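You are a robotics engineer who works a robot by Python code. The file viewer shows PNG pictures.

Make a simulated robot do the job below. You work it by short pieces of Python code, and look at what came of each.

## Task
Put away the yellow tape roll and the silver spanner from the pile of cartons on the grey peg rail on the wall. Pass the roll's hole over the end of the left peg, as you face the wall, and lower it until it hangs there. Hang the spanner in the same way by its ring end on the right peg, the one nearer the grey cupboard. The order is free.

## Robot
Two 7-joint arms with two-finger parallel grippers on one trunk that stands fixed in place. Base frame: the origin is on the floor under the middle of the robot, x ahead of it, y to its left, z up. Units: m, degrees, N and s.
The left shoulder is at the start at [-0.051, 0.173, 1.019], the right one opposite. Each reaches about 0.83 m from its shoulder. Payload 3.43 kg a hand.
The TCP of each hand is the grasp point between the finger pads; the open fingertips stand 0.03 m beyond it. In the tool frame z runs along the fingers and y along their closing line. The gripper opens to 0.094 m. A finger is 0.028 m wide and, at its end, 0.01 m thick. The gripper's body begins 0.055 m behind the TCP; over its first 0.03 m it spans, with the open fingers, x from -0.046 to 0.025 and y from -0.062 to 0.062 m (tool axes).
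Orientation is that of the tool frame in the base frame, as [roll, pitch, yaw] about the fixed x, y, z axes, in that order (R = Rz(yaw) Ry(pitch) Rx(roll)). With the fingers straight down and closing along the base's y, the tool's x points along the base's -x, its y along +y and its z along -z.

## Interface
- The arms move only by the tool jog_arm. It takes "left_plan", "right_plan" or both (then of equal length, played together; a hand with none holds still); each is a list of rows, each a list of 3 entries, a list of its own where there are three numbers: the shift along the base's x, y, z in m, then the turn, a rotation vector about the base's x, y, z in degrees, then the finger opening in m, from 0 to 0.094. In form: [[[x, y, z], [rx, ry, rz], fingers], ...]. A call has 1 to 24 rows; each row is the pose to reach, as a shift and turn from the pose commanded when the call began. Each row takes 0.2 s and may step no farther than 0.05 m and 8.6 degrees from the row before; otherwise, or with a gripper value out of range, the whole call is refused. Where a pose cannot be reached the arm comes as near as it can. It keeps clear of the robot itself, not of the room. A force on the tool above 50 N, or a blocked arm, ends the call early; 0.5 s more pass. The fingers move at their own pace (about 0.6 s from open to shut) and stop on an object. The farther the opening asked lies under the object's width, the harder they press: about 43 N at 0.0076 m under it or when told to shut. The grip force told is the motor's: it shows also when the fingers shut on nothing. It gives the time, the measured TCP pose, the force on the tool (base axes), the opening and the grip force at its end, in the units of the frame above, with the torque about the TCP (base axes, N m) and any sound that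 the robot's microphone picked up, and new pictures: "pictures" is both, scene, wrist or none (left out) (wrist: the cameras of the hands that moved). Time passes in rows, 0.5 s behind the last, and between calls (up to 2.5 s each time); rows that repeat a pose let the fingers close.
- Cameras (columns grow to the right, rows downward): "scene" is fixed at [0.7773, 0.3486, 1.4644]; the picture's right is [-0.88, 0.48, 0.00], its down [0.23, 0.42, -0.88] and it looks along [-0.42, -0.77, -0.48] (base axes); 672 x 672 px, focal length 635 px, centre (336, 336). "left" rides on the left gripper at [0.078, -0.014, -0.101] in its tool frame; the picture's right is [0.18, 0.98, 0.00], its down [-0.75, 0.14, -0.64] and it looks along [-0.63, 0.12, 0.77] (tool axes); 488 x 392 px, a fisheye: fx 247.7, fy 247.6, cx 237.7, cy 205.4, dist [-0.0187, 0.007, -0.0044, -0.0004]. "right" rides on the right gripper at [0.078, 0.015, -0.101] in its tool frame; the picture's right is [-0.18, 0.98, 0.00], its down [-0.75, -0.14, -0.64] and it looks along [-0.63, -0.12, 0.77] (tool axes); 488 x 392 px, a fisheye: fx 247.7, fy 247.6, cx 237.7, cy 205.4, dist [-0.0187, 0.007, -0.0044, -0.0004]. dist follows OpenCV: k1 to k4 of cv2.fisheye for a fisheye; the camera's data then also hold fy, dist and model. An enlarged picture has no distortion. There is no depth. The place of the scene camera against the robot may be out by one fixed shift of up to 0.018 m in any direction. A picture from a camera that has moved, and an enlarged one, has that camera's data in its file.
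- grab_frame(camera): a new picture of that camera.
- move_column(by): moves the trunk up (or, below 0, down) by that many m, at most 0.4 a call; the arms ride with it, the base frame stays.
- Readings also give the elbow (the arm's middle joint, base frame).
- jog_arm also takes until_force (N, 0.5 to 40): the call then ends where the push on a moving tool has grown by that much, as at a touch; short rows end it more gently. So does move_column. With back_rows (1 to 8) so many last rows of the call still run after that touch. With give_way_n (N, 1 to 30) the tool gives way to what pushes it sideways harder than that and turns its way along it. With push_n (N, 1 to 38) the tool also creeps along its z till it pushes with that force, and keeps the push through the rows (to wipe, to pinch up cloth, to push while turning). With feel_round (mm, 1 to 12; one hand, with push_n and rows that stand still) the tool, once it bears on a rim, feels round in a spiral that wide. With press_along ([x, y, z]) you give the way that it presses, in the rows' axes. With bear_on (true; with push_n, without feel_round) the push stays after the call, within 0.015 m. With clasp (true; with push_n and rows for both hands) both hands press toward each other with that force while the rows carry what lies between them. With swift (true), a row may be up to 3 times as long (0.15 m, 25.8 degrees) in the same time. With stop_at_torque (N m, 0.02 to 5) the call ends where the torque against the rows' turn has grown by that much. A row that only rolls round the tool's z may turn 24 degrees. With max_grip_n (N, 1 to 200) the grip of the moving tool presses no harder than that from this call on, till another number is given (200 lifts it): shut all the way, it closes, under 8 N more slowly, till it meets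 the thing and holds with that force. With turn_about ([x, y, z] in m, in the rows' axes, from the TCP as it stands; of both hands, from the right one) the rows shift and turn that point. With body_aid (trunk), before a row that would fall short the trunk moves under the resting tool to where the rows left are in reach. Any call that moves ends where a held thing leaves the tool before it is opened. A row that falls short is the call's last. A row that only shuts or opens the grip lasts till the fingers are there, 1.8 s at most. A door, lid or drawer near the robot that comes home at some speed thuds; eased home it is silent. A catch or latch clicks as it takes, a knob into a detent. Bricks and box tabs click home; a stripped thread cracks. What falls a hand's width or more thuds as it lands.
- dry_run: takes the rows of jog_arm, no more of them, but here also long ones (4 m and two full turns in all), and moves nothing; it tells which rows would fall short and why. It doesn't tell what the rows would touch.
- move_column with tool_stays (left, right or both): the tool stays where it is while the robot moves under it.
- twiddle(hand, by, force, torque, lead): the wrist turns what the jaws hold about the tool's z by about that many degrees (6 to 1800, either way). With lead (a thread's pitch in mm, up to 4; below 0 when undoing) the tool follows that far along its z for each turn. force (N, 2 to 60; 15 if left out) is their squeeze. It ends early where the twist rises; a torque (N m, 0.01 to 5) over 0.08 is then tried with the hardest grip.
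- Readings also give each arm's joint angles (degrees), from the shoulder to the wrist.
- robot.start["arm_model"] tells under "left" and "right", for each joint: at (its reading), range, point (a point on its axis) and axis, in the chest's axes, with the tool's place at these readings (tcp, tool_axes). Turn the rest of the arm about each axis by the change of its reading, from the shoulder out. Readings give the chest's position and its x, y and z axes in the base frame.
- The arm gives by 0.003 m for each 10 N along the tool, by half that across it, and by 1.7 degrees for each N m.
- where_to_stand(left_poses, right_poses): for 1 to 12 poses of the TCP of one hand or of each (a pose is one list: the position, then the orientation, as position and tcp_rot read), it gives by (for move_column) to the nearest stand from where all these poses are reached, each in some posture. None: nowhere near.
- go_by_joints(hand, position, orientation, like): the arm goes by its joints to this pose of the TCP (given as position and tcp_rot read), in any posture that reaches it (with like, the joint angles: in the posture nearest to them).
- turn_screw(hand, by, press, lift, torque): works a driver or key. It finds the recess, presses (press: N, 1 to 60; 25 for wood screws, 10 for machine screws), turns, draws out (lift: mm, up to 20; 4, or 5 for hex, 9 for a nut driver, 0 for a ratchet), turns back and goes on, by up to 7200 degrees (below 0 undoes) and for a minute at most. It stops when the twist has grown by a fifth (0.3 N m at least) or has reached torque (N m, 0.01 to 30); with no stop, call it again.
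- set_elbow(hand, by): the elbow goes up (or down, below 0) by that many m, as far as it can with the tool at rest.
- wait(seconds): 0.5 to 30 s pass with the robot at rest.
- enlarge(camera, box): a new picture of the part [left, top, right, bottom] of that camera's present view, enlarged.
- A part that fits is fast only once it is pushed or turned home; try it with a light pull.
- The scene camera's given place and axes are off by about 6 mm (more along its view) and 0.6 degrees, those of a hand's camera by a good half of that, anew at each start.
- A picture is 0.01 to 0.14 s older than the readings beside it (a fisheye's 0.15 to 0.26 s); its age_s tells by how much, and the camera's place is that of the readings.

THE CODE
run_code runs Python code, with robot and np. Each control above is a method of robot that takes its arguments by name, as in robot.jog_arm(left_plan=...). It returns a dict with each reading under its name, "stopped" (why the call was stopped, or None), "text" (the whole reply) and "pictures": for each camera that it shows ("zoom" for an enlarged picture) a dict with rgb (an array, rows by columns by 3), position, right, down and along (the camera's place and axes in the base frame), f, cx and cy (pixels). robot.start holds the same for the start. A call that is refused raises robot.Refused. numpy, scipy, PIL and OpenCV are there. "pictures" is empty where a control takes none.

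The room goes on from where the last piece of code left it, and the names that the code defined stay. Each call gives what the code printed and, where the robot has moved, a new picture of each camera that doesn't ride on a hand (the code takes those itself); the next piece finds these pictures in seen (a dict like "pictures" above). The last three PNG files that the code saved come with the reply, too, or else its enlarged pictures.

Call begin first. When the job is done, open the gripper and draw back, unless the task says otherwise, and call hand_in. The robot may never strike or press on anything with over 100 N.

Request:
begin()

```text
The code runs in /workdir/runs/start0.
clock: 0.0
left_position: [0.2969, -0.0074, 1.2404]
left_tcp_rot: [-179.9, 0.0, -180.0]
left_ft_force: [-0.5, 0.5, -0.7]
left_torque: [-0.04, 0.03, 0.05]
left_opening: 0.0938
left_gripper_force: 0.0
left_joint angles: [-62.5, 23.2, -23.2, 56.7, -11.8, 108.8, 36.0]
left_elbow: [0.0763, 0.1472, 1.3171]
right_position: [0.1912, -0.2264, 1.2887]
right_tcp_rot: [179.9, 0.0, 179.9]
right_ft_force: [0.1, -0.4, 0.3]
right_torque: [-0.01, -0.02, -0.01]
right_opening: 0.0939
right_gripper_force: 0.0
right_joint angles: [22.3, -16.6, 35.4, 74.6, -12.7, 115.2, 5.2]
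right_elbow: [-0.061, -0.2417, 1.3376]
trunk travel left (down, up): [-0.294, 0.041]
chest position: [-0.0796, -0.0, 1.0232]
chest axes: [[0.9916, 0.0, -0.1291], [0.0, 1.0, 0.0], [0.1291, 0.0, 0.9916]]
at 0 s; pictures: scene
```

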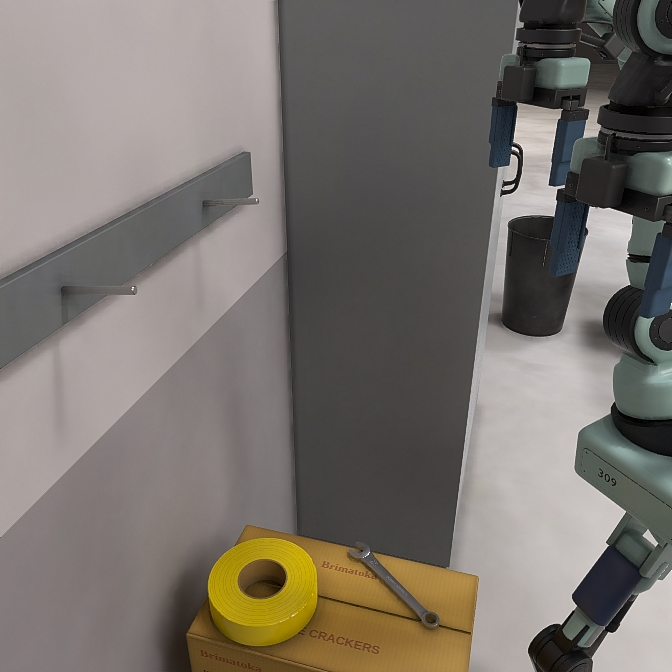

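```python
from PIL import Image
import cv2, json
s=robot.start
print(s.keys())
for k,v in s['pictures'].items():
    print(k,{a:b for a,b in v.items() if a!='rgb'})
print(s['arm_model'])
for c in ['left','right']:
    r=robot.grab_frame(camera=c)
    p=r['pictures'][c]
    print({a:b for a,b in p.items() if a!='rgb'})
    Image.fromarray(p['rgb']).save(f'{c}.png')
print(r['text'])
```

```text
dict_keys(['stopped', 'text', 'clock', 'left_position', 'left_tcp_rot', 'left_ft_force', 'left_torque', 'left_opening', 'left_gripper_force', 'left_joint angles', 'left_elbow', 'right_position', 'right_tcp_rot', 'right_ft_force', 'right_torque', 'right_opening', 'right_gripper_force', 'right_joint angles', 'right_elbow', 'trunk travel left (down, up)', 'chest position', 'chest axes', 'pictures', 'arm_model'])
scene {'position': array([0.7773, 0.3486, 1.4644]), 'right': array([-0.8779,  0.4789,  0.    ]), 'down': array([ 0.2285,  0.4188, -0.8789]), 'along': array([-0.4209, -0.7715, -0.4771]), 'f': 635.3, 'cx': 336.0, 'cy': 336.0, 'age_s': 0.07}
right {'position': array([ 0.1173, -0.2122,  1.3892]), 'right': array([1.856e-01, 9.827e-01, 1.000e-04]), 'down': array([ 0.7532, -0.1423,  0.6422]), 'along': array([ 0.631 , -0.1191, -0.7666]), 'f': 247.7, 'cx': 237.7, 'cy': 205.4, 'fy': 247.6, 'dist': array([-0.0187,  0.007 , -0.0044, -0.0004]), 'model': 'fisheye', 'age_s': 0.177}
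left {'position': array([ 0.2196, -0.0228,  1.3423]), 'right': array([-0.185 ,  0.9827,  0.0024]), 'down': array([0.7539, 0.1404, 0.6418]), 'along': array([ 0.6304,  0.1205, -0.7669]), 'f': 247.7, 'cx': 237.7, 'cy': 205.4, 'fy': 247.6, 'dist': array([-0.0187,  0.007 , -0.0044, -0.0004]), 'model': 'fisheye', 'age_s': 0.184}
{'left': {'at': [-62.45, 23.2, -23.18, 56.69, -11.75, 108.76, 35.96], 'range': [[-129.0, 129.0], [-84.0, 118.0], [-147.0, 147.0], [2.0, 147.0], [-164.0, 164.0], [-115.0, 115.0], [-172.0, 172.0]], 'point': [[0.03, 0.1192, -0.1485], [0.03, 0.1734, 0.0], [0.0476, 0.1722, 0.0951], [0.115, 0.146, 0.3118], [0.1744, 0.1055, 0.3836], [0.3197, -0.007, 0.4683], [0.3288, -0.0071, 0.3989]], 'axis': [[0.0, 0.3429, 0.9394], [0.8866, 0.4345, -0.1586], [-0.1822, 0.0129, -0.9832], [0.6477, 0.7539, -0.1101], [-0.7183, 0.556, -0.4183], [0.5823, 0.8094, 0.0758], [-0.1294, 0.0002, 0.9916]], 'slides': [False, False, False, False, False, False, False], 'tcp': [0.3463, -0.0071, 0.265], 'tool_axes': [[-0.9916, 0.0, -0.1294], [0.0, 1.0, -0.0002], [0.1294, -0.0002, -0.9916]]}, 'right': {'at': [22.28, -16.64, 35.36, 74.65, -12.69, 115.16, 5.16], 'range': [[-129.0, 129.0], [-84.0, 118.0], [-147.0, 147.0], [2.0, 147.0], [-164.0, 164.0], [-115.0, 115.0], [-172.0, 172.0]], 'point': [[0.03, -0.1192, -0.1485], [0.03, -0.1734, 0.0], [0.0044, -0.1954, 0.0907], [-0.022, -0.2414, 0.3129], [0.04, -0.2429, 0.3934], [0.2097, -0.2268, 0.5025], [0.2188, -0.2267, 0.4331]], 'axis': [[0.0, 0.3429, -0.9394], [0.3792, 0.8692, 0.3173], [-0.2649, -0.2266, 0.9373], [-0.2039, 0.9632, 0.1752], [0.8387, 0.0795, 0.5388], [-0.088, 0.9961, -0.0101], [0.1299, 0.0014, -0.9915]], 'slides': [False, False, False, False, False, False, False], 'tcp': [0.2363, -0.2265, 0.2992], 'tool_axes': [[-0.9915, 0.0014, -0.1299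], [0.0012, 1.0, 0.0016], [0.1299, 0.0014, -0.9915]]}}
{'position': array([ 0.2196, -0.0228,  1.3423]), 'right': array([-0.185 ,  0.9827,  0.0024]), 'down': array([0.7539, 0.1404, 0.6418]), 'along': array([ 0.6304,  0.1205, -0.7669]), 'f': 247.7, 'cx': 237.7, 'cy': 205.4, 'fy': 247.6, 'dist': array([-0.0187,  0.007 , -0.0044, -0.0004]), 'model': 'fisheye', 'age_s': 0.184}
{'position': array([ 0.1173, -0.2122,  1.3892]), 'right': array([1.856e-01, 9.827e-01, 1.000e-04]), 'down': array([ 0.7532, -0.1423,  0.6422]), 'along': array([ 0.631 , -0.1191, -0.7666]), 'f': 247.7, 'cx': 237.7, 'cy': 205.4, 'fy': 247.6, 'dist': array([-0.0187,  0.007 , -0.0044, -0.0004]), 'model': 'fisheye', 'age_s': 0.177}
taken
at 0 s; pictures: left.png, right.png
```

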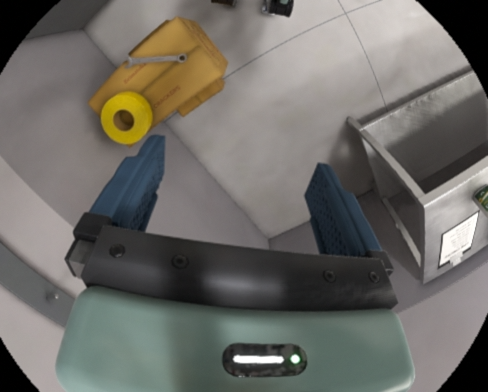

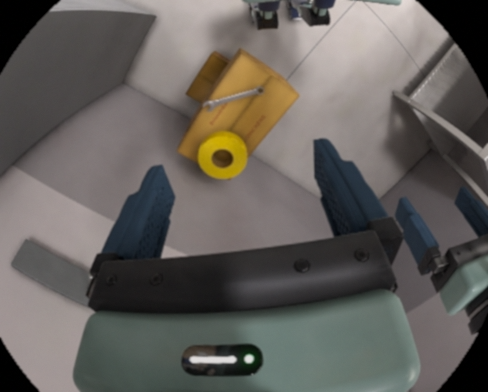

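```python
from scipy.spatial.transform import Rotation as Rot
np.set_printoptions(precision=4,suppress=True)
def ray(p,u,v):
    if p.get('model')=='fisheye':
        x=(u-p['cx'])/p['f']; y=(v-p['cy'])/p['fy']
        td=np.hypot(x,y); k=p['dist']; t=td
        for _ in range(20):
            t=td/(1+k[0]*t**2+k[1]*t**4+k[2]*t**6+k[3]*t**8)
        d=np.array([x/td*np.sin(t),y/td*np.sin(t),np.cos(t)]) if td>1e-9 else np.array([0,0,1.])
    else:
        d=np.array([(u-p['cx'])/p['f'],(v-p['cy'])/p.get('fy',p['f']),1.])
    w=d[0]*np.array(p['right'])+d[1]*np.array(p['down'])+d[2]*np.array(p['along'])
    return np.array(p['position'],float),w/np.linalg.norm(w)
def proj(p,X):
    d=np.array(X)-np.array(p['position'])
    x,y,z=d@p['right'],d@p['down'],d@p['along']
    if p.get('model')=='fisheye':
        r=np.hypot(x,y); t=np.arctan2(r,z); k=p['dist']
        td=t*(1+k[0]*t**2+k[1]*t**4+k[2]*t**6+k[3]*t**8)
        return np.array([p['cx']+p['f']*td*x/r,p['cy']+p['fy']*td*y/r])
    return np.array([p['cx']+p['f']*x/z,p['cy']+p.get('fy',p['f'])*y/z])
def tri(*obs):
    A=np.zeros((3,3));b=np.zeros(3);rs=[]
    for p,u,v in obs:
        o,d=ray(p,u,v);M=np.eye(3)-np.outer(d,d);A+=M;b+=M@o;rs.append((o,M))
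    X=np.linalg.solve(A,b)
    return X,[round(float(np.linalg.norm(M@(X-o))),4) for o,M in rs]
def onz(p,u,v,z):
    o,d=ray(p,u,v);return o+d*(z-o[2])/d[2]
def onplane(p,u,v,P,n):
    o,d=ray(p,u,v);return o+d*((np.array(P)-o)@n)/(d@n)
def save(p,name,sc=1):
    im=Image.fromarray(p['rgb'])
    if sc!=1: im=im.resize((int(im.width*sc),int(im.height*sc)),Image.LANCZOS)
    im.save(name)
def zoom(cam,box,name):
    r=robot.enlarge(camera=cam,box=[int(b) for b in box]);p=r['pictures']['zoom'];save(p,name);return p
def grab(cam,name=None,sc=2):
    p=robot.grab_frame(camera=cam)['pictures'][cam]
    if name: save(p,name,sc)
    return p
S0=s['pictures']['scene'];L0=s['pictures']['left'];R0=s['pictures']['right']
print('roll',tri((S0,262,578),(L0,123,120),(R0,222,157)))
print('ring',tri((S0,430,619),(L0,183,58),(R0,260,90)))
print('jaw',tri((S0,360,551),(L0,130,61),(R0,209,105)))
Z1=zoom('scene',[190,500,470,672],'z1.png')
Z2=zoom('scene',[0,130,280,410],'z2.png')
Z3=zoom('right',[170,50,300,190],'z3.png')
print({a:b for a,b in Z1.items() if a!='rgb'},Z1['rgb'].shape)
```

```text
roll (array([ 0.5311, -0.3496,  0.6082]), [0.0053, 0.0015, 0.0041])
ring (array([ 0.317 , -0.1739,  0.5752]), [0.0035, 0.0049, 0.0017])
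jaw (array([ 0.3393, -0.3521,  0.5669]), [0.007, 0.0079, 0.001])
{'position': array([0.7773, 0.3486, 1.4644]), 'right': array([-0.8779,  0.4789,  0.    ]), 'down': array([ 0.2285,  0.4188, -0.8789]), 'along': array([-0.4209, -0.7715, -0.4771]), 'f': 1524.7, 'cx': 350.4, 'cy': -134.4, 'age_s': 0.07} (672, 672, 3)
at 0 s; pictures: z1.png, z2.png, z3.png
```

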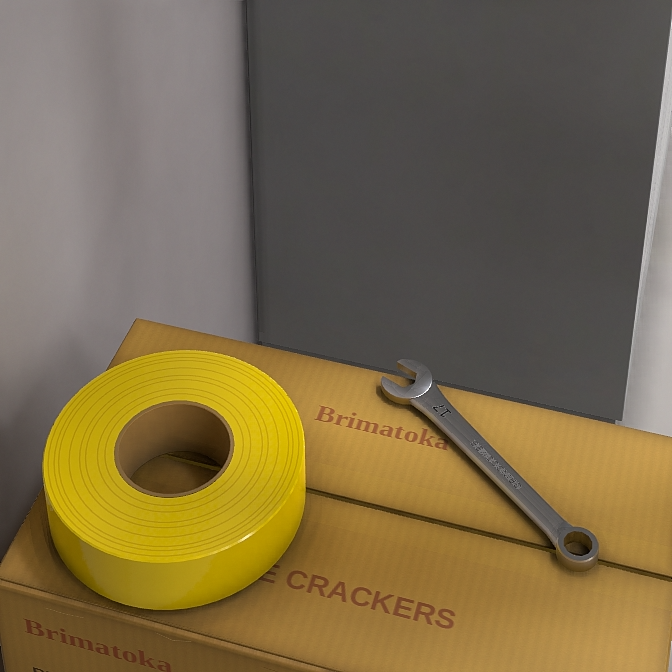

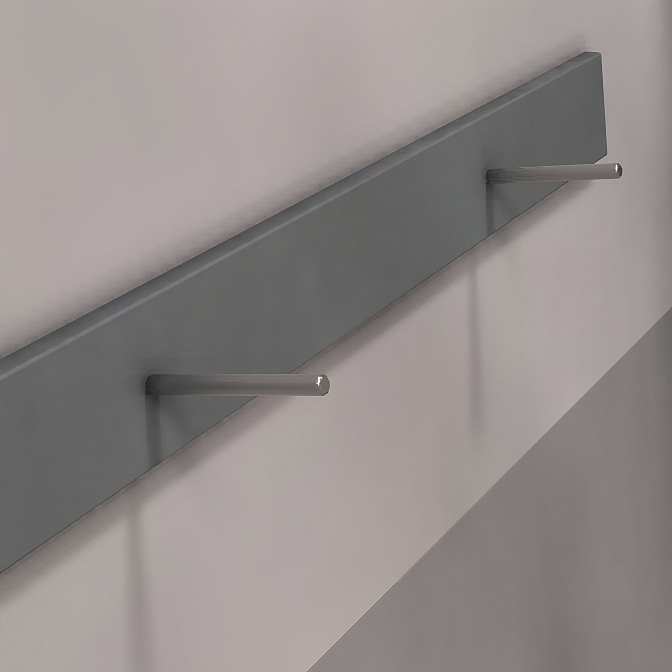

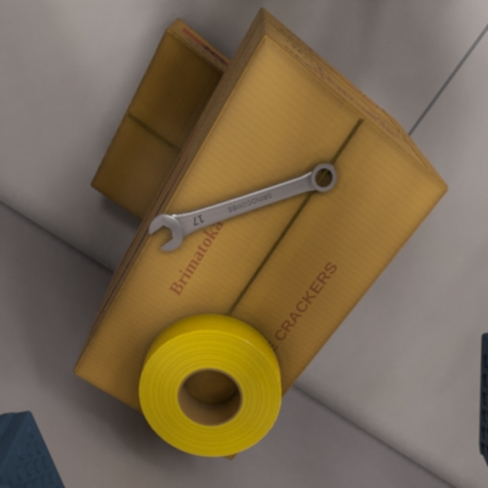

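```python
def hdir(p,a,b):
    _,d1=ray(p,*a);_,d2=ray(p,*b);n=np.cross(d1,d2);h=np.cross(n,[0,0,1]);return h/np.linalg.norm(h)
print(hdir(Z2,(0,359),(586,52)),hdir(Z2,(0,573),(607,154)),hdir(S0,(0,537),(287,253)))
Z4=zoom('left',[0,220,130,350],'z1.png')
Z5=zoom('right',[0,200,130,330],'z2.png')
print(tri((S0,249,152),(R0,27,239)), tri((S0,252,194),(R0,11,263)))
print(tri((S0,251,152),(R0,11,263)), tri((S0,252,194),(R0,27,239)))
print(tri((S0,63,290),(L0,50,297)))
```

```text
[ 0.7089  0.7053 -0.    ] [ 0.7058  0.7084 -0.    ] [ 0.7099  0.7043 -0.    ]
(array([ 0.3459, -0.7339,  1.1733]), [0.0408, 0.0408]) (array([ 0.3536, -0.7713,  1.1581]), [0.0309, 0.0309])
(array([ 0.3473, -0.7609,  1.2005]), [0.0058, 0.0058]) (array([ 0.3506, -0.7591,  1.1237]), [0.0057, 0.0057])
(array([ 0.7332, -0.3766,  1.1585]), [0.0078, 0.0078])
at 0 s; pictures: z1.png, z2.png
```

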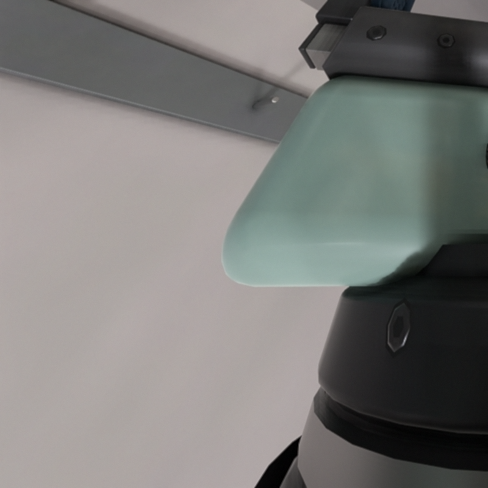

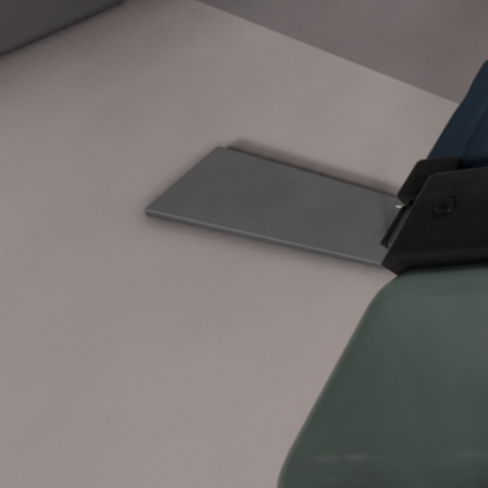

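```python
U=np.array([1,1,0])/2**.5; W=np.array([1,-1,0])/2**.5; Zv=np.array([0,0,1.])
def wc(X): X=np.array(X);return np.array([X@U,X@W,X[2]])
def bc(u,w,z): return u*U+w*W+z*Zv
for nm,px in [('Lbase',(151,385)),('Rbase',(491,176))]:
    X=onplane(Z2,*px,W*0.785,W);print(nm,X,wc(X))
    tp=(322,385) if nm=='Lbase' else (617,171)
    T=onplane(Z2,*tp,X,U);print(' tip',T,wc(T))
C=onplane(S0,287,253,W*0.8,W);print('cup corner',wc(C))
print('cup front',wc(onplane(S0,487,280,C,U)),wc(onplane(S0,450,566,C,U)))
for px in [(247,525),(478,575),(187,633)]: print('carton',onz(S0,*px,0.565))
AM=s['arm_model']
def fk(hand,q,full=False):
    m=AM[hand];T=np.eye(4);pts=[]
    for i in range(7):
        a=np.array(m['axis'][i]);a=a/np.linalg.norm(a);p=np.array(m['point'][i])
        pts.append(T[:3,:3]@p+T[:3,3])
        R=Rot.from_rotvec(a*np.radians(q[i]-m['at'][i])).as_matrix()
        Ti=np.eye(4);Ti[:3,:3]=R;Ti[:3,3]=p-R@p;T=T@Ti
    P=T[:3,:3]@np.array(m['tcp'])+T[:3,3];R=T[:3,:3]@np.array(m['tool_axes']).T
    return (P,R,pts) if full else (P,R)
def chest(r): return np.array(r['chest position']),np.array(r['chest axes']).T
cp,cR=chest(s)
P,R=fk('right',s['right_joint angles']);print(cp+cR@P,cR@R)
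print(cp+cR.T@P)
```

```text
Lbase [ 0.7342 -0.376   1.1666] [0.2533 0.785  1.1666]
 tip [ 0.668  -0.3097  1.1786] [0.2533 0.6913 1.1786]
Rbase [ 0.4858 -0.6243  1.1663] [-0.098   0.785   1.1663]
 tip [ 0.4214 -0.5599  1.1773] [-0.098   0.6939  1.1773]
cup corner [-0.4935  0.8     0.9342]
cup front [-0.4935  0.3462  0.9222] [-0.4935  0.351   0.0557]
carton [ 0.4973 -0.5209  0.565 ]
carton [ 0.1859 -0.2158  0.565 ]
carton [ 0.6677 -0.3483  0.565 ]
[ 0.1934 -0.2265  1.2895] [[-0.9999  0.0018  0.0004]
 [ 0.0018  1.      0.0015]
 [-0.0004  0.0015 -0.9999]]
[ 0.1162 -0.2265  1.3505]
at 0 s; pictures: none, as the robot has not moved
```

```python
from scipy.optimize import least_squares
def frame(z,x):
    z=np.array(z,float);z/=np.linalg.norm(z);x=np.array(x,float);x=x-z*(x@z);x/=np.linalg.norm(x)
    return np.column_stack([x,np.cross(z,x),z])
def rpy(R): return list(Rot.from_matrix(R).as_euler('xyz',degrees=True))
def Rof(e): return Rot.from_euler('xyz',e,degrees=True).as_matrix()
def ik(hand,P,R,cp,cR,q0=None,n=25):
    rg=np.array(AM[hand]['range']);Pl=cR.T@(P-cp);Rl=cR.T@R;out=[]
    rng=np.random.default_rng(0)
    mid=rg.mean(1);hw=(rg[:,1]-rg[:,0])/2
    for k in range(n):
        qi=np.array(q0,float) if (q0 is not None and k==0) else rng.uniform(rg[:,0]*.8,rg[:,1]*.8)
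        qi=np.clip(qi,rg[:,0]+.1,rg[:,1]-.1)
        def f(q):
            p,r=fk(hand,q)
            return np.r_[(p-Pl)*100,Rot.from_matrix(r@Rl.T).as_rotvec()*30,0.05*((q-mid)/hw)**3]
        o=least_squares(f,qi,bounds=(rg[:,0],rg[:,1]),max_nfev=60)
        if np.linalg.norm(o.fun[:6])<0.1:
            if not any(np.abs(o.x-a).max()<15 for a in out): out.append(o.x)
    return out
def showik(hand,P,R,dz=0,n=10):
    c=cp+[0,0,dz]
    for q in ik(hand,P,R,c,cR,n=n):
        _,_,pts=fk(hand,q,True);print('   ',np.round(q),'elbow',wc(c+cR@pts[3]))
import time;t=time.time()
print('span grasp');showik('right',np.array([0.323,-0.225,0.595]),frame(-Zv,[-0.123,0.992,0]),-0.2)
print('span hang x up');showik('right',bc(-0.098,0.70,1.12),frame(W,Zv),0)
print('roll hang x=+U');showik('right',bc(0.253,0.72,1.09),frame(W,U),0)
print('roll hang x=-U');showik('right',bc(0.253,0.72,1.09),frame(W,-U),0)
print('left roll hang x=+U');showik('left',bc(0.253,0.72,1.09),frame(W,U),0)
print('left roll hang x=-U');showik('left',bc(0.253,0.72,1.09),frame(W,-U),0)
print(wc([0.5311,-0.3496,0.61]),time.time()-t)
```

```text
span grasp
    [-33.  37. -49. 119.  19.  26.  58.] elbow [0.0041 0.2421 1.0539]
    [ -44.   48.  -66.  119. -133.  -33. -146.] elbow [0.0548 0.2026 1.0355]
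    [-17.  30. -28. 119. -13.  25.  86.] elbow [-0.0428  0.2777  1.0555]
    [ 13.  27.   8. 119. -45.  33. 114.] elbow [-0.1011  0.3206  1.0375]
    [ 45.  37.  49. 119. 111. -50. -49.] elbow [-0.1689  0.3684  0.981 ]
span hang x up
    [ -23.   76. -119.  108.  163.   48.   93.] elbow [0.0982 0.2692 1.1004]
    [  84.   15.   63.  108. -162.   50.  -42.] elbow [-0.2437  0.2783  1.2672]
    [  63.   10.   37.  108. -163.   48.  -32.] elbow [-0.2122  0.27    1.2818]
    [ -34.   44.  -97.  108.   -4.  -41. -138.] elbow [0.0146 0.2461 1.2436]
    [ -30.   60. -108.  108.  -12.  -43. -112.] elbow [0.0693 0.2537 1.1804]
    [ 46.   8.  18. 108.  16. -47. 152.] elbow [-0.1978  0.2667  1.2867]
roll hang x=+U
    [  -6.   54.   -4.   47. -121.   53. -159.] elbow [0.0301 0.3215 1.1423]
    [   4.   55.   20.   47. -135.   59. -165.] elbow [0.011  0.3421 1.128 ]
    [ -16.   57.  -33.   47. -101.   43. -154.] elbow [0.0579 0.2942 1.1454]
    [ -22.   61.  -52.   47.  -86.   36. -154.] elbow [0.0771 0.277  1.1379]
    [ -1.  54.   7.  47.  52. -56.  18.] elbow [0.0205 0.3315 1.1367]
roll hang x=-U
    [   6.   56.   26.   47. -139.   61.   13.] elbow [0.0071 0.3467 1.1229]
    [-21.  60. -48.  47. -90.  38.  26.] elbow [0.0727 0.2808 1.1403]
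    [ -14.   56.  -26.   47. -107.   46.   25.] elbow [0.0501 0.3016 1.1461]
    [ -17.   57.  -35.   47.   80.  -43. -154.] elbow [0.0601 0.2922 1.1449]
    [ -10.   54.  -16.   47.   67.  -49. -157.] elbow [0.0409 0.3105 1.1455]
    [   0.   54.   11.   47.   50.  -57. -163.] elbow [0.0179 0.3345 1.1346]
left roll hang x=+U
left roll hang x=-U
[0.1283 0.6227 0.61  ] 15.163261890411377
at 0 s; pictures: none, as the robot has not moved
```

```python
ST={'r':s}
def upd(r):
    if 'right_position' in r or 'left_position' in r:
        d=dict(ST['r']);d.update(r);ST['r']=d
    return r
def pose(h): r=ST['r'];return np.array(r[h+'_position']),Rof(r[h+'_tcp_rot'])
def rep(h='right'):
    r=ST['r'];print(h,'pos',r[h+'_position'],'wc',wc(r[h+'_position']),'rot',r[h+'_tcp_rot'],'F',r[h+'_ft_force'],'T',r[h+'_torque'],'open',r[h+'_opening'],'gf',r[h+'_gripper_force'],'\n   q',r[h+'_joint angles'],'elbow',wc(r[h+'_elbow']),'stopped',r['stopped'],'t',r['clock'])
OP={'left':0.094,'right':0.094}
def rows_to(h,P,R,op,ds=0.035,da=6.0,smooth=True):
    P0,R0_=pose(h)
    if P is None:P=P0
    if R is None:R=R0_
    d=np.array(P)-P0;rv=Rot.from_matrix(R@R0_.T).as_rotvec(degrees=True)
    n=max(1,int(np.ceil(max(np.linalg.norm(d)/ds,np.linalg.norm(rv)/da))))
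    return d,rv,n
def move(h,P=None,R=None,op=None,ds=0.03,da=6.0,dry=False,quiet=False,**kw):
    if op is None: op=OP[h]
    P0,R0_=pose(h)
    if P is None:P=P0
    if R is None:R=R0_
    while True:
        d,rv,n=rows_to(h,P,R,op,ds,da)
        m=min(n,24)
        rows=[[list(map(float,d*(i+1)/n)),list(map(float,rv*(i+1)/n)),float(op)] for i in range(m)]
        if dry:
            r=robot.dry_run(**{h+'_plan':rows});print(r['text']);return r
        r=upd(robot.jog_arm(**{h+'_plan':rows},**kw));OP[h]=op
        if r['stopped'] or n<=24:break
    if not quiet or r['stopped']: rep(h)
    if r['stopped']: print(r['text'])
    return r
def grip(h,op,n=4,**kw):
    r=upd(robot.jog_arm(**{h+'_plan':[[[0,0,0],[0,0,0],op]]*n},**kw));OP[h]=op;rep(h);return r
r=move('left',pose('left')[0]+[0,0.17,0])
print(r['text'])
Rr=frame(-Zv,-U);Rs=frame(-Zv,[-0.123,0.992,0])
pl=lambda P,R:list(map(float,P))+list(map(float,rpy(R)))
print(robot.where_to_stand(right_poses=[pl(bc(0.128,0.558,0.60),Rr),pl(bc(0.128,0.558,0.8),Rr)])['text'])
print(robot.where_to_stand(right_poses=[pl(bc(0.128,0.558,0.60),Rr),pl(bc(0.253,0.73,1.09),frame(W,-U))])['text'])
print(robot.where_to_stand(right_poses=[pl([0.323,-0.225,0.595],Rs)])['text'])
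```

```text
left pos [0.2983, 0.1622, 1.2381] wc [0.3256 0.0962 1.2381] rot [-179.8, 0.0, -180.0] F [0.5, 0.3, -0.2] T [0.0, -0.05, 0.0] open 0.0938 gf 0.0 
   q [-54.4, 4.8, -27.0, 69.7, -19.9, 107.5, 20.3] elbow [ 0.2024 -0.1479  1.3254] stopped None t 1.8
clock: 1.8
left_position: [0.2983, 0.1622, 1.2381]
left_tcp_rot: [-179.8, 0.0, -180.0]
left_ft_force: [0.5, 0.3, -0.2]
left_torque: [0.0, -0.05, 0.0]
left_opening: 0.0938
left_gripper_force: 0.0
left_joint angles: [-54.4, 4.8, -27.0, 69.7, -19.9, 107.5, 20.3]
left_elbow: [0.0385, 0.2477, 1.3254]
right_position: [0.1912, -0.2262, 1.2887]
right_tcp_rot: [179.9, 0.0, 179.9]
right_ft_force: [-0.5, 1.1, -0.6]
right_torque: [-0.02, 0.0, -0.03]
right_opening: 0.0939
right_gripper_force: 0.0
right_joint angles: [22.3, -16.6, 35.4, 74.6, -12.7, 115.2, 5.2]
right_elbow: [-0.061, -0.2417, 1.3376]
left joints allow a turn about the tool's z of: [190.0, -150.0]
trunk travel left (down, up): [-0.294, 0.041]
chest position: [-0.0797, 0.0001, 1.0232]
chest axes: [[0.9916, 0.0, -0.1291], [0.0, 1.0, -0.0001], [0.1291, 0.0001, 0.9916]]
by: 0.0
by: None
by: 0.0
at 2 s; pictures: scene
```

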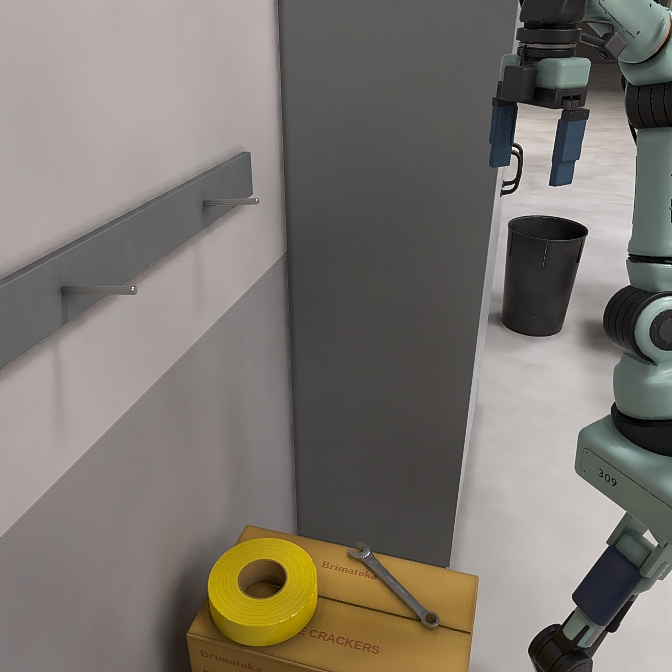

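```python
Wt=W*np.cos(np.radians(7))-Zv*np.sin(np.radians(7))
for nm,P,R in [('rollhang -U',bc(0.253,0.73,1.09),frame(W,-U)),('rollhang -U tilt',bc(0.253,0.72,1.11),frame(Wt,-U)),('rollhang +U tilt',bc(0.253,0.72,1.11),frame(Wt,U)),('span',bc(-0.098,0.71,1.12),frame(Wt,Zv))]:
    print(nm,robot.where_to_stand(right_poses=[pl(P,R)])['text'])
    move('right',P,R,dry=True,ds=0.1,da=12)
```

```text
rollhang -U by: None
every row is in reach
rollhang -U tilt by: None
every row is in reach
rollhang +U tilt by: None
every row is in reach
span by: 0.0
every row is in reach
at 2 s; pictures: scene
```

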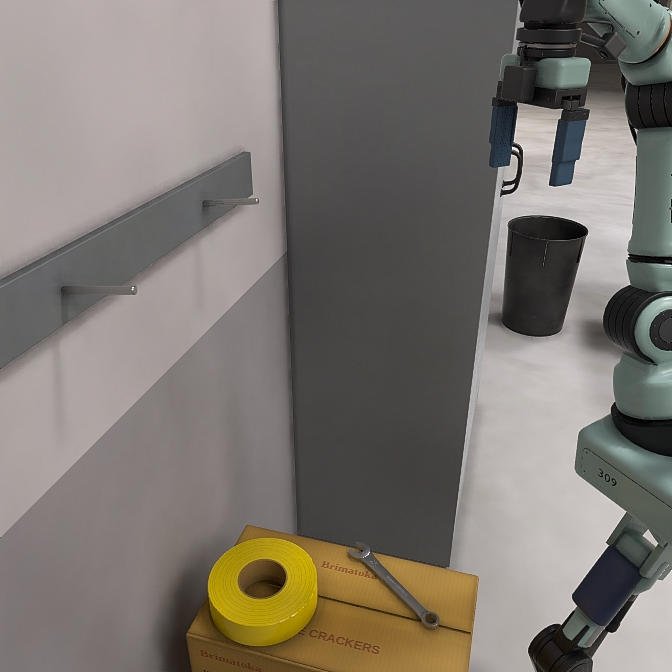

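```python
Rh=frame(Wt,-U)
move('right',bc(0.22,0.52,1.14),Rh)
A1=grab('right','a1.png')
move('right',bc(0.30,0.58,1.20),Rh)
A2=grab('right','a2.png')
```

```text
right pos [0.5263, -0.2119, 1.1402] wc [0.2223 0.522  1.1402] rot [-96.9, 0.0, -135.2] F [-0.2, -0.4, 0.0] T [0.02, 0.0, 0.02] open 0.0939 gf 0.1 
   q [7.0, 30.6, 40.2, 95.8, -125.9, 90.1, 19.8] elbow [-0.0672  0.3069  1.2397] stopped None t 5.5
right pos [0.6208, -0.1979, 1.2004] wc [0.299  0.5789 1.2004] rot [-97.2, 0.0, -134.8] F [0.3, 0.9, -1.0] T [-0.01, -0.02, 0.01] open 0.0939 gf 0.1 
   q [-4.6, 45.0, 38.2, 57.2, -129.1, 80.4, -2.2] elbow [0.0102 0.3036 1.1974] stopped None t 6.9
at 7 s; pictures: scene, a1.png, a2.png
```

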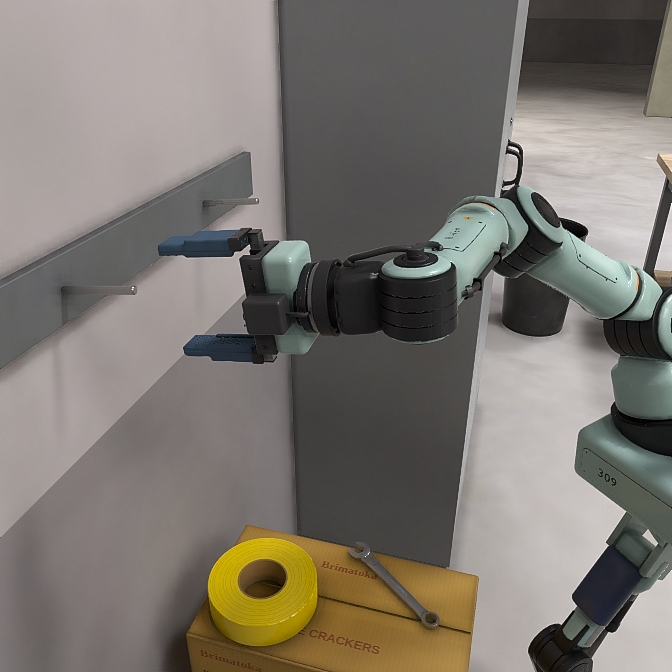

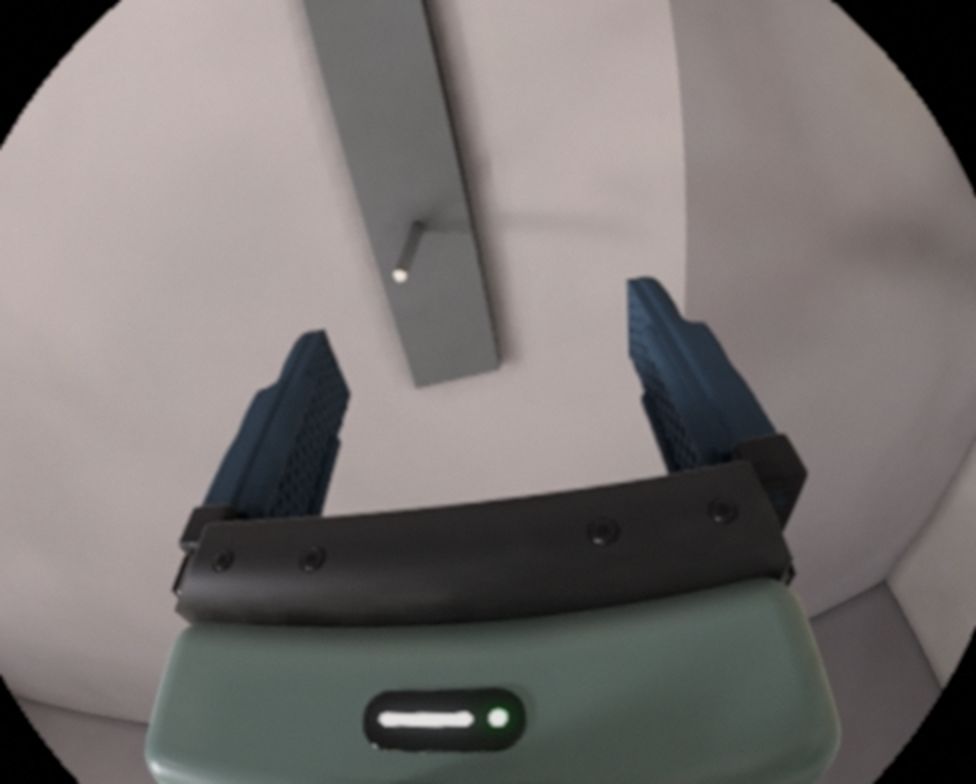

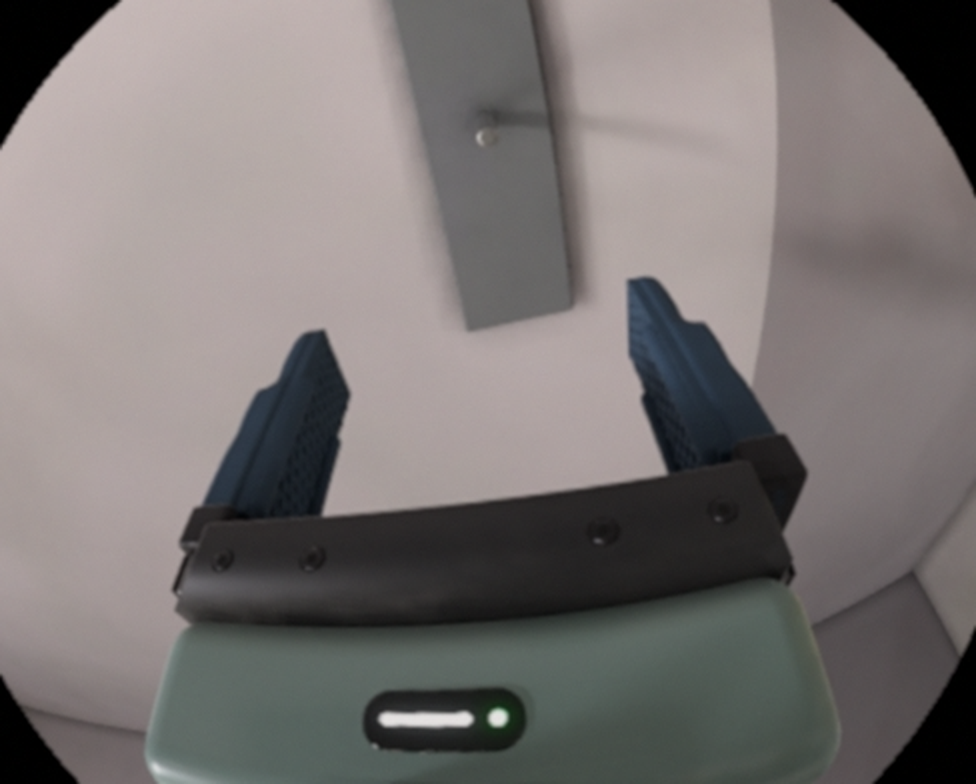

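```python
X,e=tri((A1,200,137.5),(A2,243,68.5));print('tip',wc(X),e)
X,e=tri((A1,200,137.5),(A2,243,68.5),(Z2,323,385));print('tip+scene',wc(X),e)
X,e=tri((A1,210,112.5),(A2,243.5,59));print('base',wc(X),e)
X,e=tri((A1,210,112.5),(A2,243.5,59),(Z2,151,385));print('base+scene',wc(X),e)
for a,b in [((208.5,193.5),(234.5,165.5)),((249.5,183.5),(286,153))]:
    X,e=tri((A1,*a),(A2,*b));print('rail end',wc(X),e)
Rsh=frame(Wt,Zv)
move('right',bc(-0.04,0.60,1.12),Rsh,dry=True)
move('right',bc(0.2,0.56,1.16),Rh)
move('right',bc(-0.04,0.60,1.12),Rsh)
B1=grab('right','a1.png')
```

```text
tip [0.254  0.6924 1.1712] [0.0005, 0.0005]
tip+scene [0.2529 0.6919 1.1733] [0.0028, 0.0018, 0.0046]
base [0.2557 0.7877 1.1573] [0.0001, 0.0001]
base+scene [0.254  0.7859 1.1602] [0.003, 0.0031, 0.006]
rail end [0.4026 0.7885 1.1966] [0.0001, 0.0001]
rail end [0.397  0.7829 1.1203] [0.0, 0.0]
every row is in reach
right pos [0.5377, -0.2544, 1.1587] wc [0.2003 0.5601 1.1587] rot [-97.2, 0.1, -134.7] F [0.3, -0.8, -0.3] T [-0.02, -0.03, 0.01] open 0.0939 gf 0.1 
   q [12.2, 27.4, 40.8, 93.4, -125.9, 82.5, 16.9] elbow [-0.0885  0.3088  1.2485] stopped None t 8.3
right pos [0.3955, -0.4547, 1.12] wc [-0.0419  0.6012  1.12  ] rot [-179.6, -83.4, -45.2] F [0.4, 0.0, -0.8] T [-0.03, -0.02, 0.01] open 0.0939 gf 0.2 
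   q [34.3, -3.1, 19.2, 124.3, -143.8, 51.1, -39.4] elbow [-0.1976  0.2072  1.3176] stopped None t 12.1
at 12 s; pictures: scene, a1.png
```

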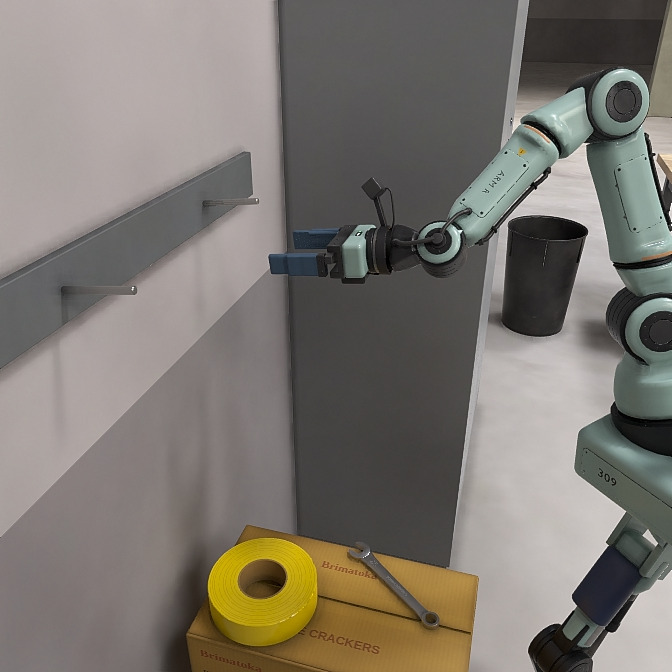

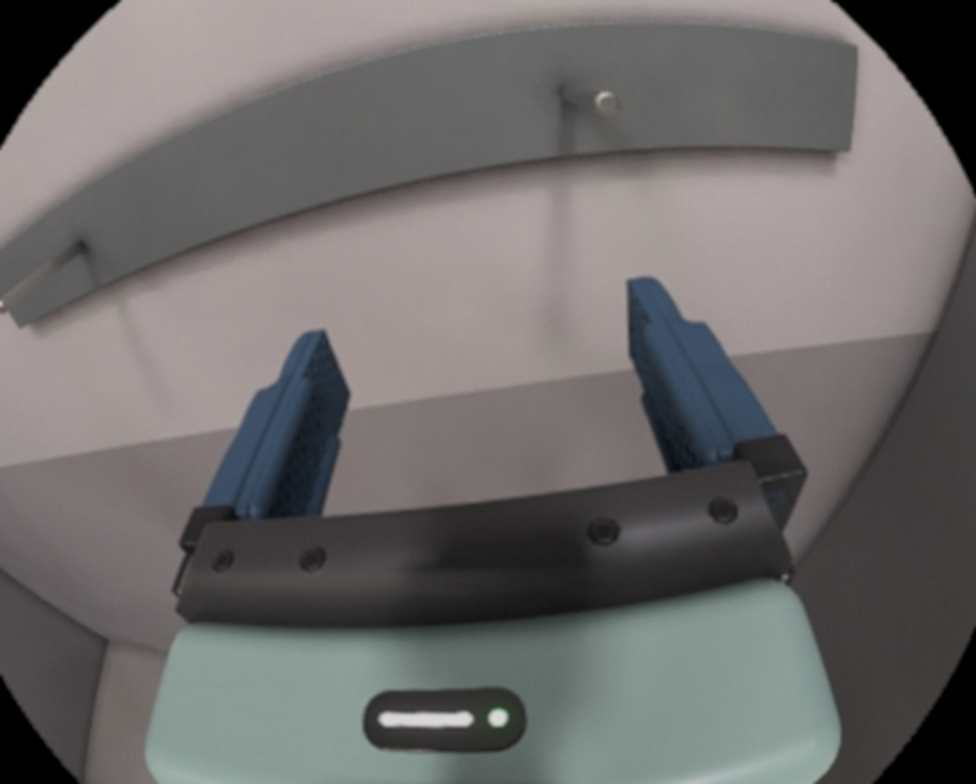

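```python
def zoomat(cam,X,half,name):
    p=grab(cam);c=proj(p,X)
    H,Wd=p['rgb'].shape[:2]
    x=int(np.clip(c[0],half,Wd-half));y=int(np.clip(c[1],half,H-half))
    return zoom(cam,[x-half,y-half,x+half,y+half],name)
Tg=bc(-0.098,0.72,1.168)
BZ1=zoomat('right',Tg,40,'b1.png')
move('right',bc(-0.16,0.62,1.12),Rsh)
BZ2=zoomat('right',Tg,40,'b2.png')
move('right',bc(-0.098,0.63,1.15),Rsh)
BZ3=zoomat('right',Tg,40,'b3.png')
print({a:b for a,b in BZ3.items() if a!='rgb'},BZ3['rgb'].shape)
```

```text
right pos [0.3251, -0.5501, 1.1228] wc [-0.1591  0.6189  1.1228] rot [179.5, -83.0, -44.3] F [0.0, -0.3, 0.3] T [0.02, 0.01, -0.03] open 0.0939 gf 0.1 
   q [-10.9, -12.5, -42.2, 124.2, -164.1, 40.1, -32.6] elbow [-0.2589  0.1845  1.3127] stopped None t 14.0
right pos [0.3775, -0.5148, 1.1493] wc [-0.0971  0.631   1.1493] rot [179.8, -82.9, -44.7] F [-0.5, 0.4, 0.3] T [-0.02, -0.02, -0.02] open 0.0939 gf 0.0 
   q [-11.7, -8.0, -33.0, 118.5, -147.8, 41.1, -44.0] elbow [-0.236   0.2     1.3147] stopped None t 15.1
{'position': array([ 0.3037, -0.4607,  1.2376]), 'right': array([-0.7088, -0.6812, -0.1834]), 'down': array([-0.4185,  0.6152, -0.6682]), 'along': array([ 0.568 , -0.3968, -0.7211]), 'f': 1168.5, 'cx': 270.4, 'cy': 829.8, 'age_s': 0.168} (488, 488, 3)
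at 15 s; pictures: scene, b1.png, b2.png, b3.png
```

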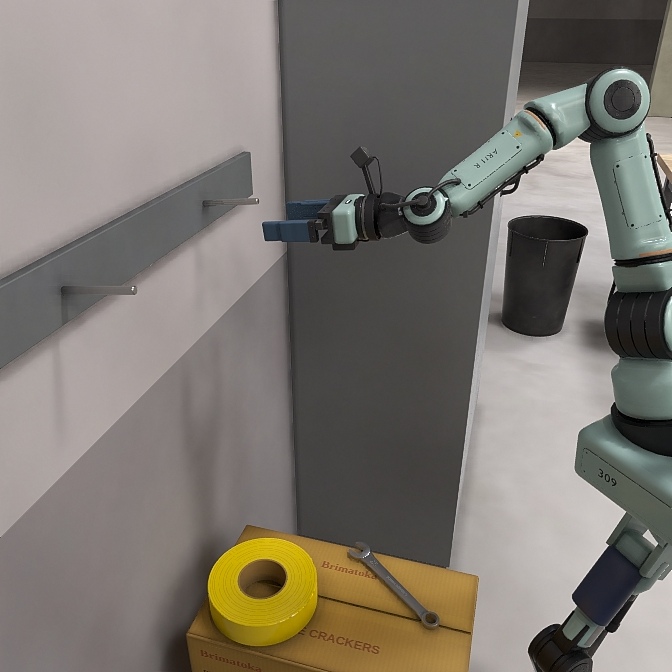

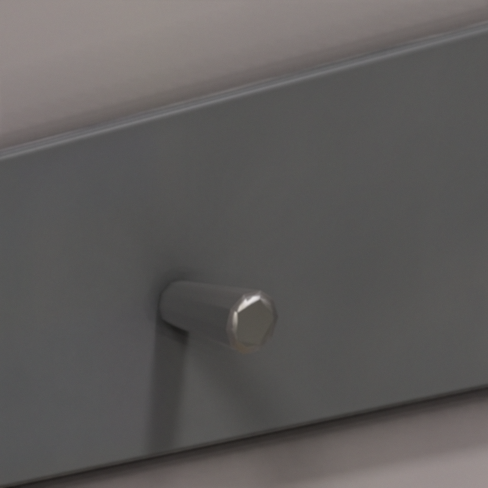

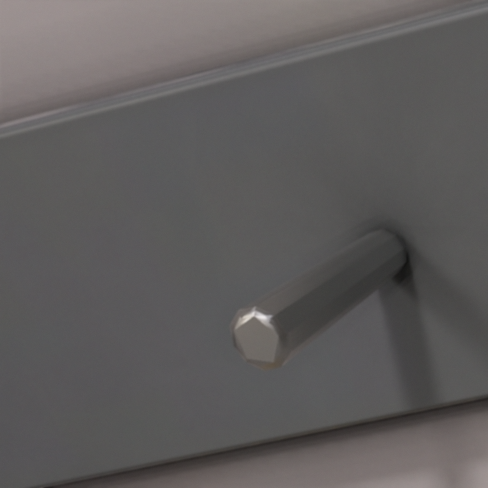

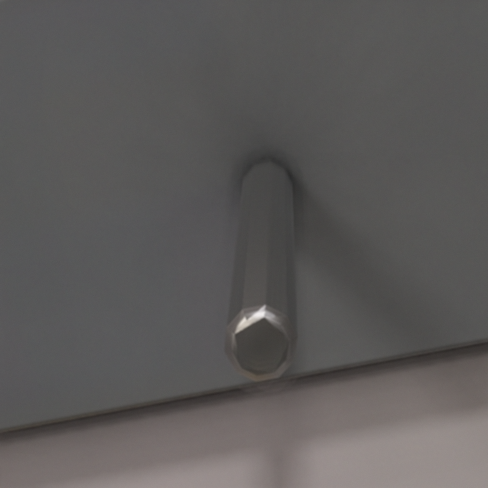

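```python
RT,e=tri((BZ1,255,322),(BZ2,257,340),(BZ3,261,346));print('tip',wc(RT),e)
RB,e=tri((BZ1,181,305),(BZ2,384,254),(BZ3,267,184));print('base',wc(RB),e)
d=RT-RB;print('len',np.linalg.norm(d),'tilt',np.degrees(np.arcsin(d[2]/np.linalg.norm(d))))
a=onplane(BZ3,226,338,RT,W);b=onplane(BZ3,297,340,RT,W);print('dia',np.linalg.norm(a-b))
move('right',bc(0.0,0.54,1.13),Rsh)
move('right',bc(0.12,0.54,1.08),Rh)
move('right',bc(0.128,0.55,0.85),Rr,dry=True)
```

```text
tip [-0.1003  0.6938  1.1681] [0.0006, 0.0001, 0.0007]
base [-0.101   0.7835  1.157 ] [0.0016, 0.0006, 0.002]
len 0.09041802491664681 tilt 7.046881846179278
dia 0.009417400302728522
right pos [0.3795, -0.3821, 1.129] wc [-0.0018  0.5385  1.129 ] rot [-179.8, -82.9, -45.6] F [0.1, 0.6, -0.2] T [0.02, 0.0, 0.02] open 0.0939 gf 0.1 
   q [-19.0, -6.0, -18.1, 130.6, -131.0, 64.1, -50.0] elbow [-0.2124  0.2011  1.32  ] stopped None t 16.6
right pos [0.4672, -0.297, 1.0813] wc [0.1203 0.5404 1.0813] rot [-96.6, -0.2, -135.1] F [-0.1, 1.1, -0.2] T [0.01, 0.01, -0.02] open 0.0939 gf 0.0 
   q [-22.1, 17.4, -13.8, 116.9, -124.1, 71.4, 45.8] elbow [-0.0888  0.2444  1.2949] stopped None t 20.1
every row is in reach
at 20 s; pictures: scene
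```

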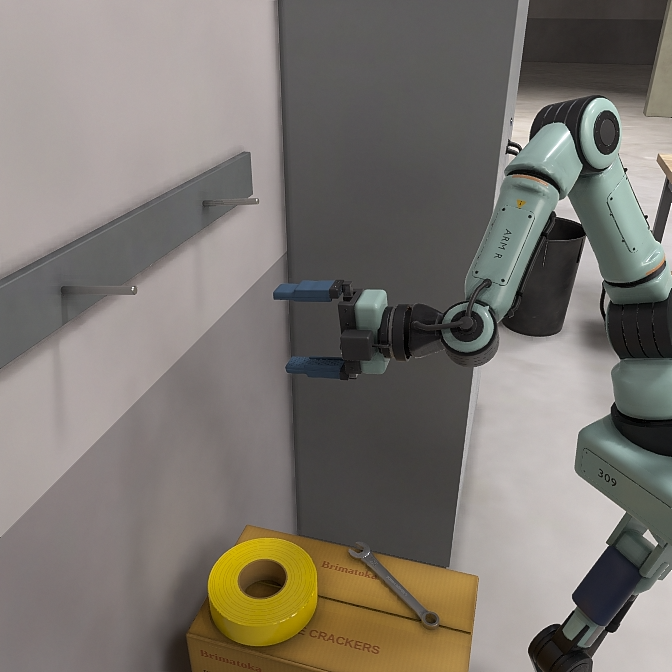

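```python
move('right',bc(0.128,0.55,0.85),Rr)
C1=grab('right','a1.png')
move('right',bc(0.16,0.60,0.75),Rr)
C2=grab('right','a2.png')
```

```text
right pos [0.4801, -0.2997, 0.8492] wc [0.1276 0.5514 0.8492] rot [179.7, 0.3, -135.0] F [-0.2, 0.5, -0.8] T [0.01, -0.03, 0.01] open 0.0939 gf 0.0 
   q [13.7, 41.5, 8.0, 70.7, -27.4, 60.2, -42.2] elbow [-0.0663  0.357   1.1744] stopped None t 23.5
right pos [0.5378, -0.311, 0.7501] wc [0.1604 0.6002 0.7501] rot [179.8, -0.3, -135.1] F [-0.4, -0.1, -0.1] T [0.04, 0.01, -0.02] open 0.0939 gf 0.0 
   q [14.3, 65.7, 7.5, 39.4, -27.4, 65.7, -48.5] elbow [-0.0161  0.3745  1.0473] stopped None t 24.9
at 25 s; pictures: scene, a1.png, a2.png
```

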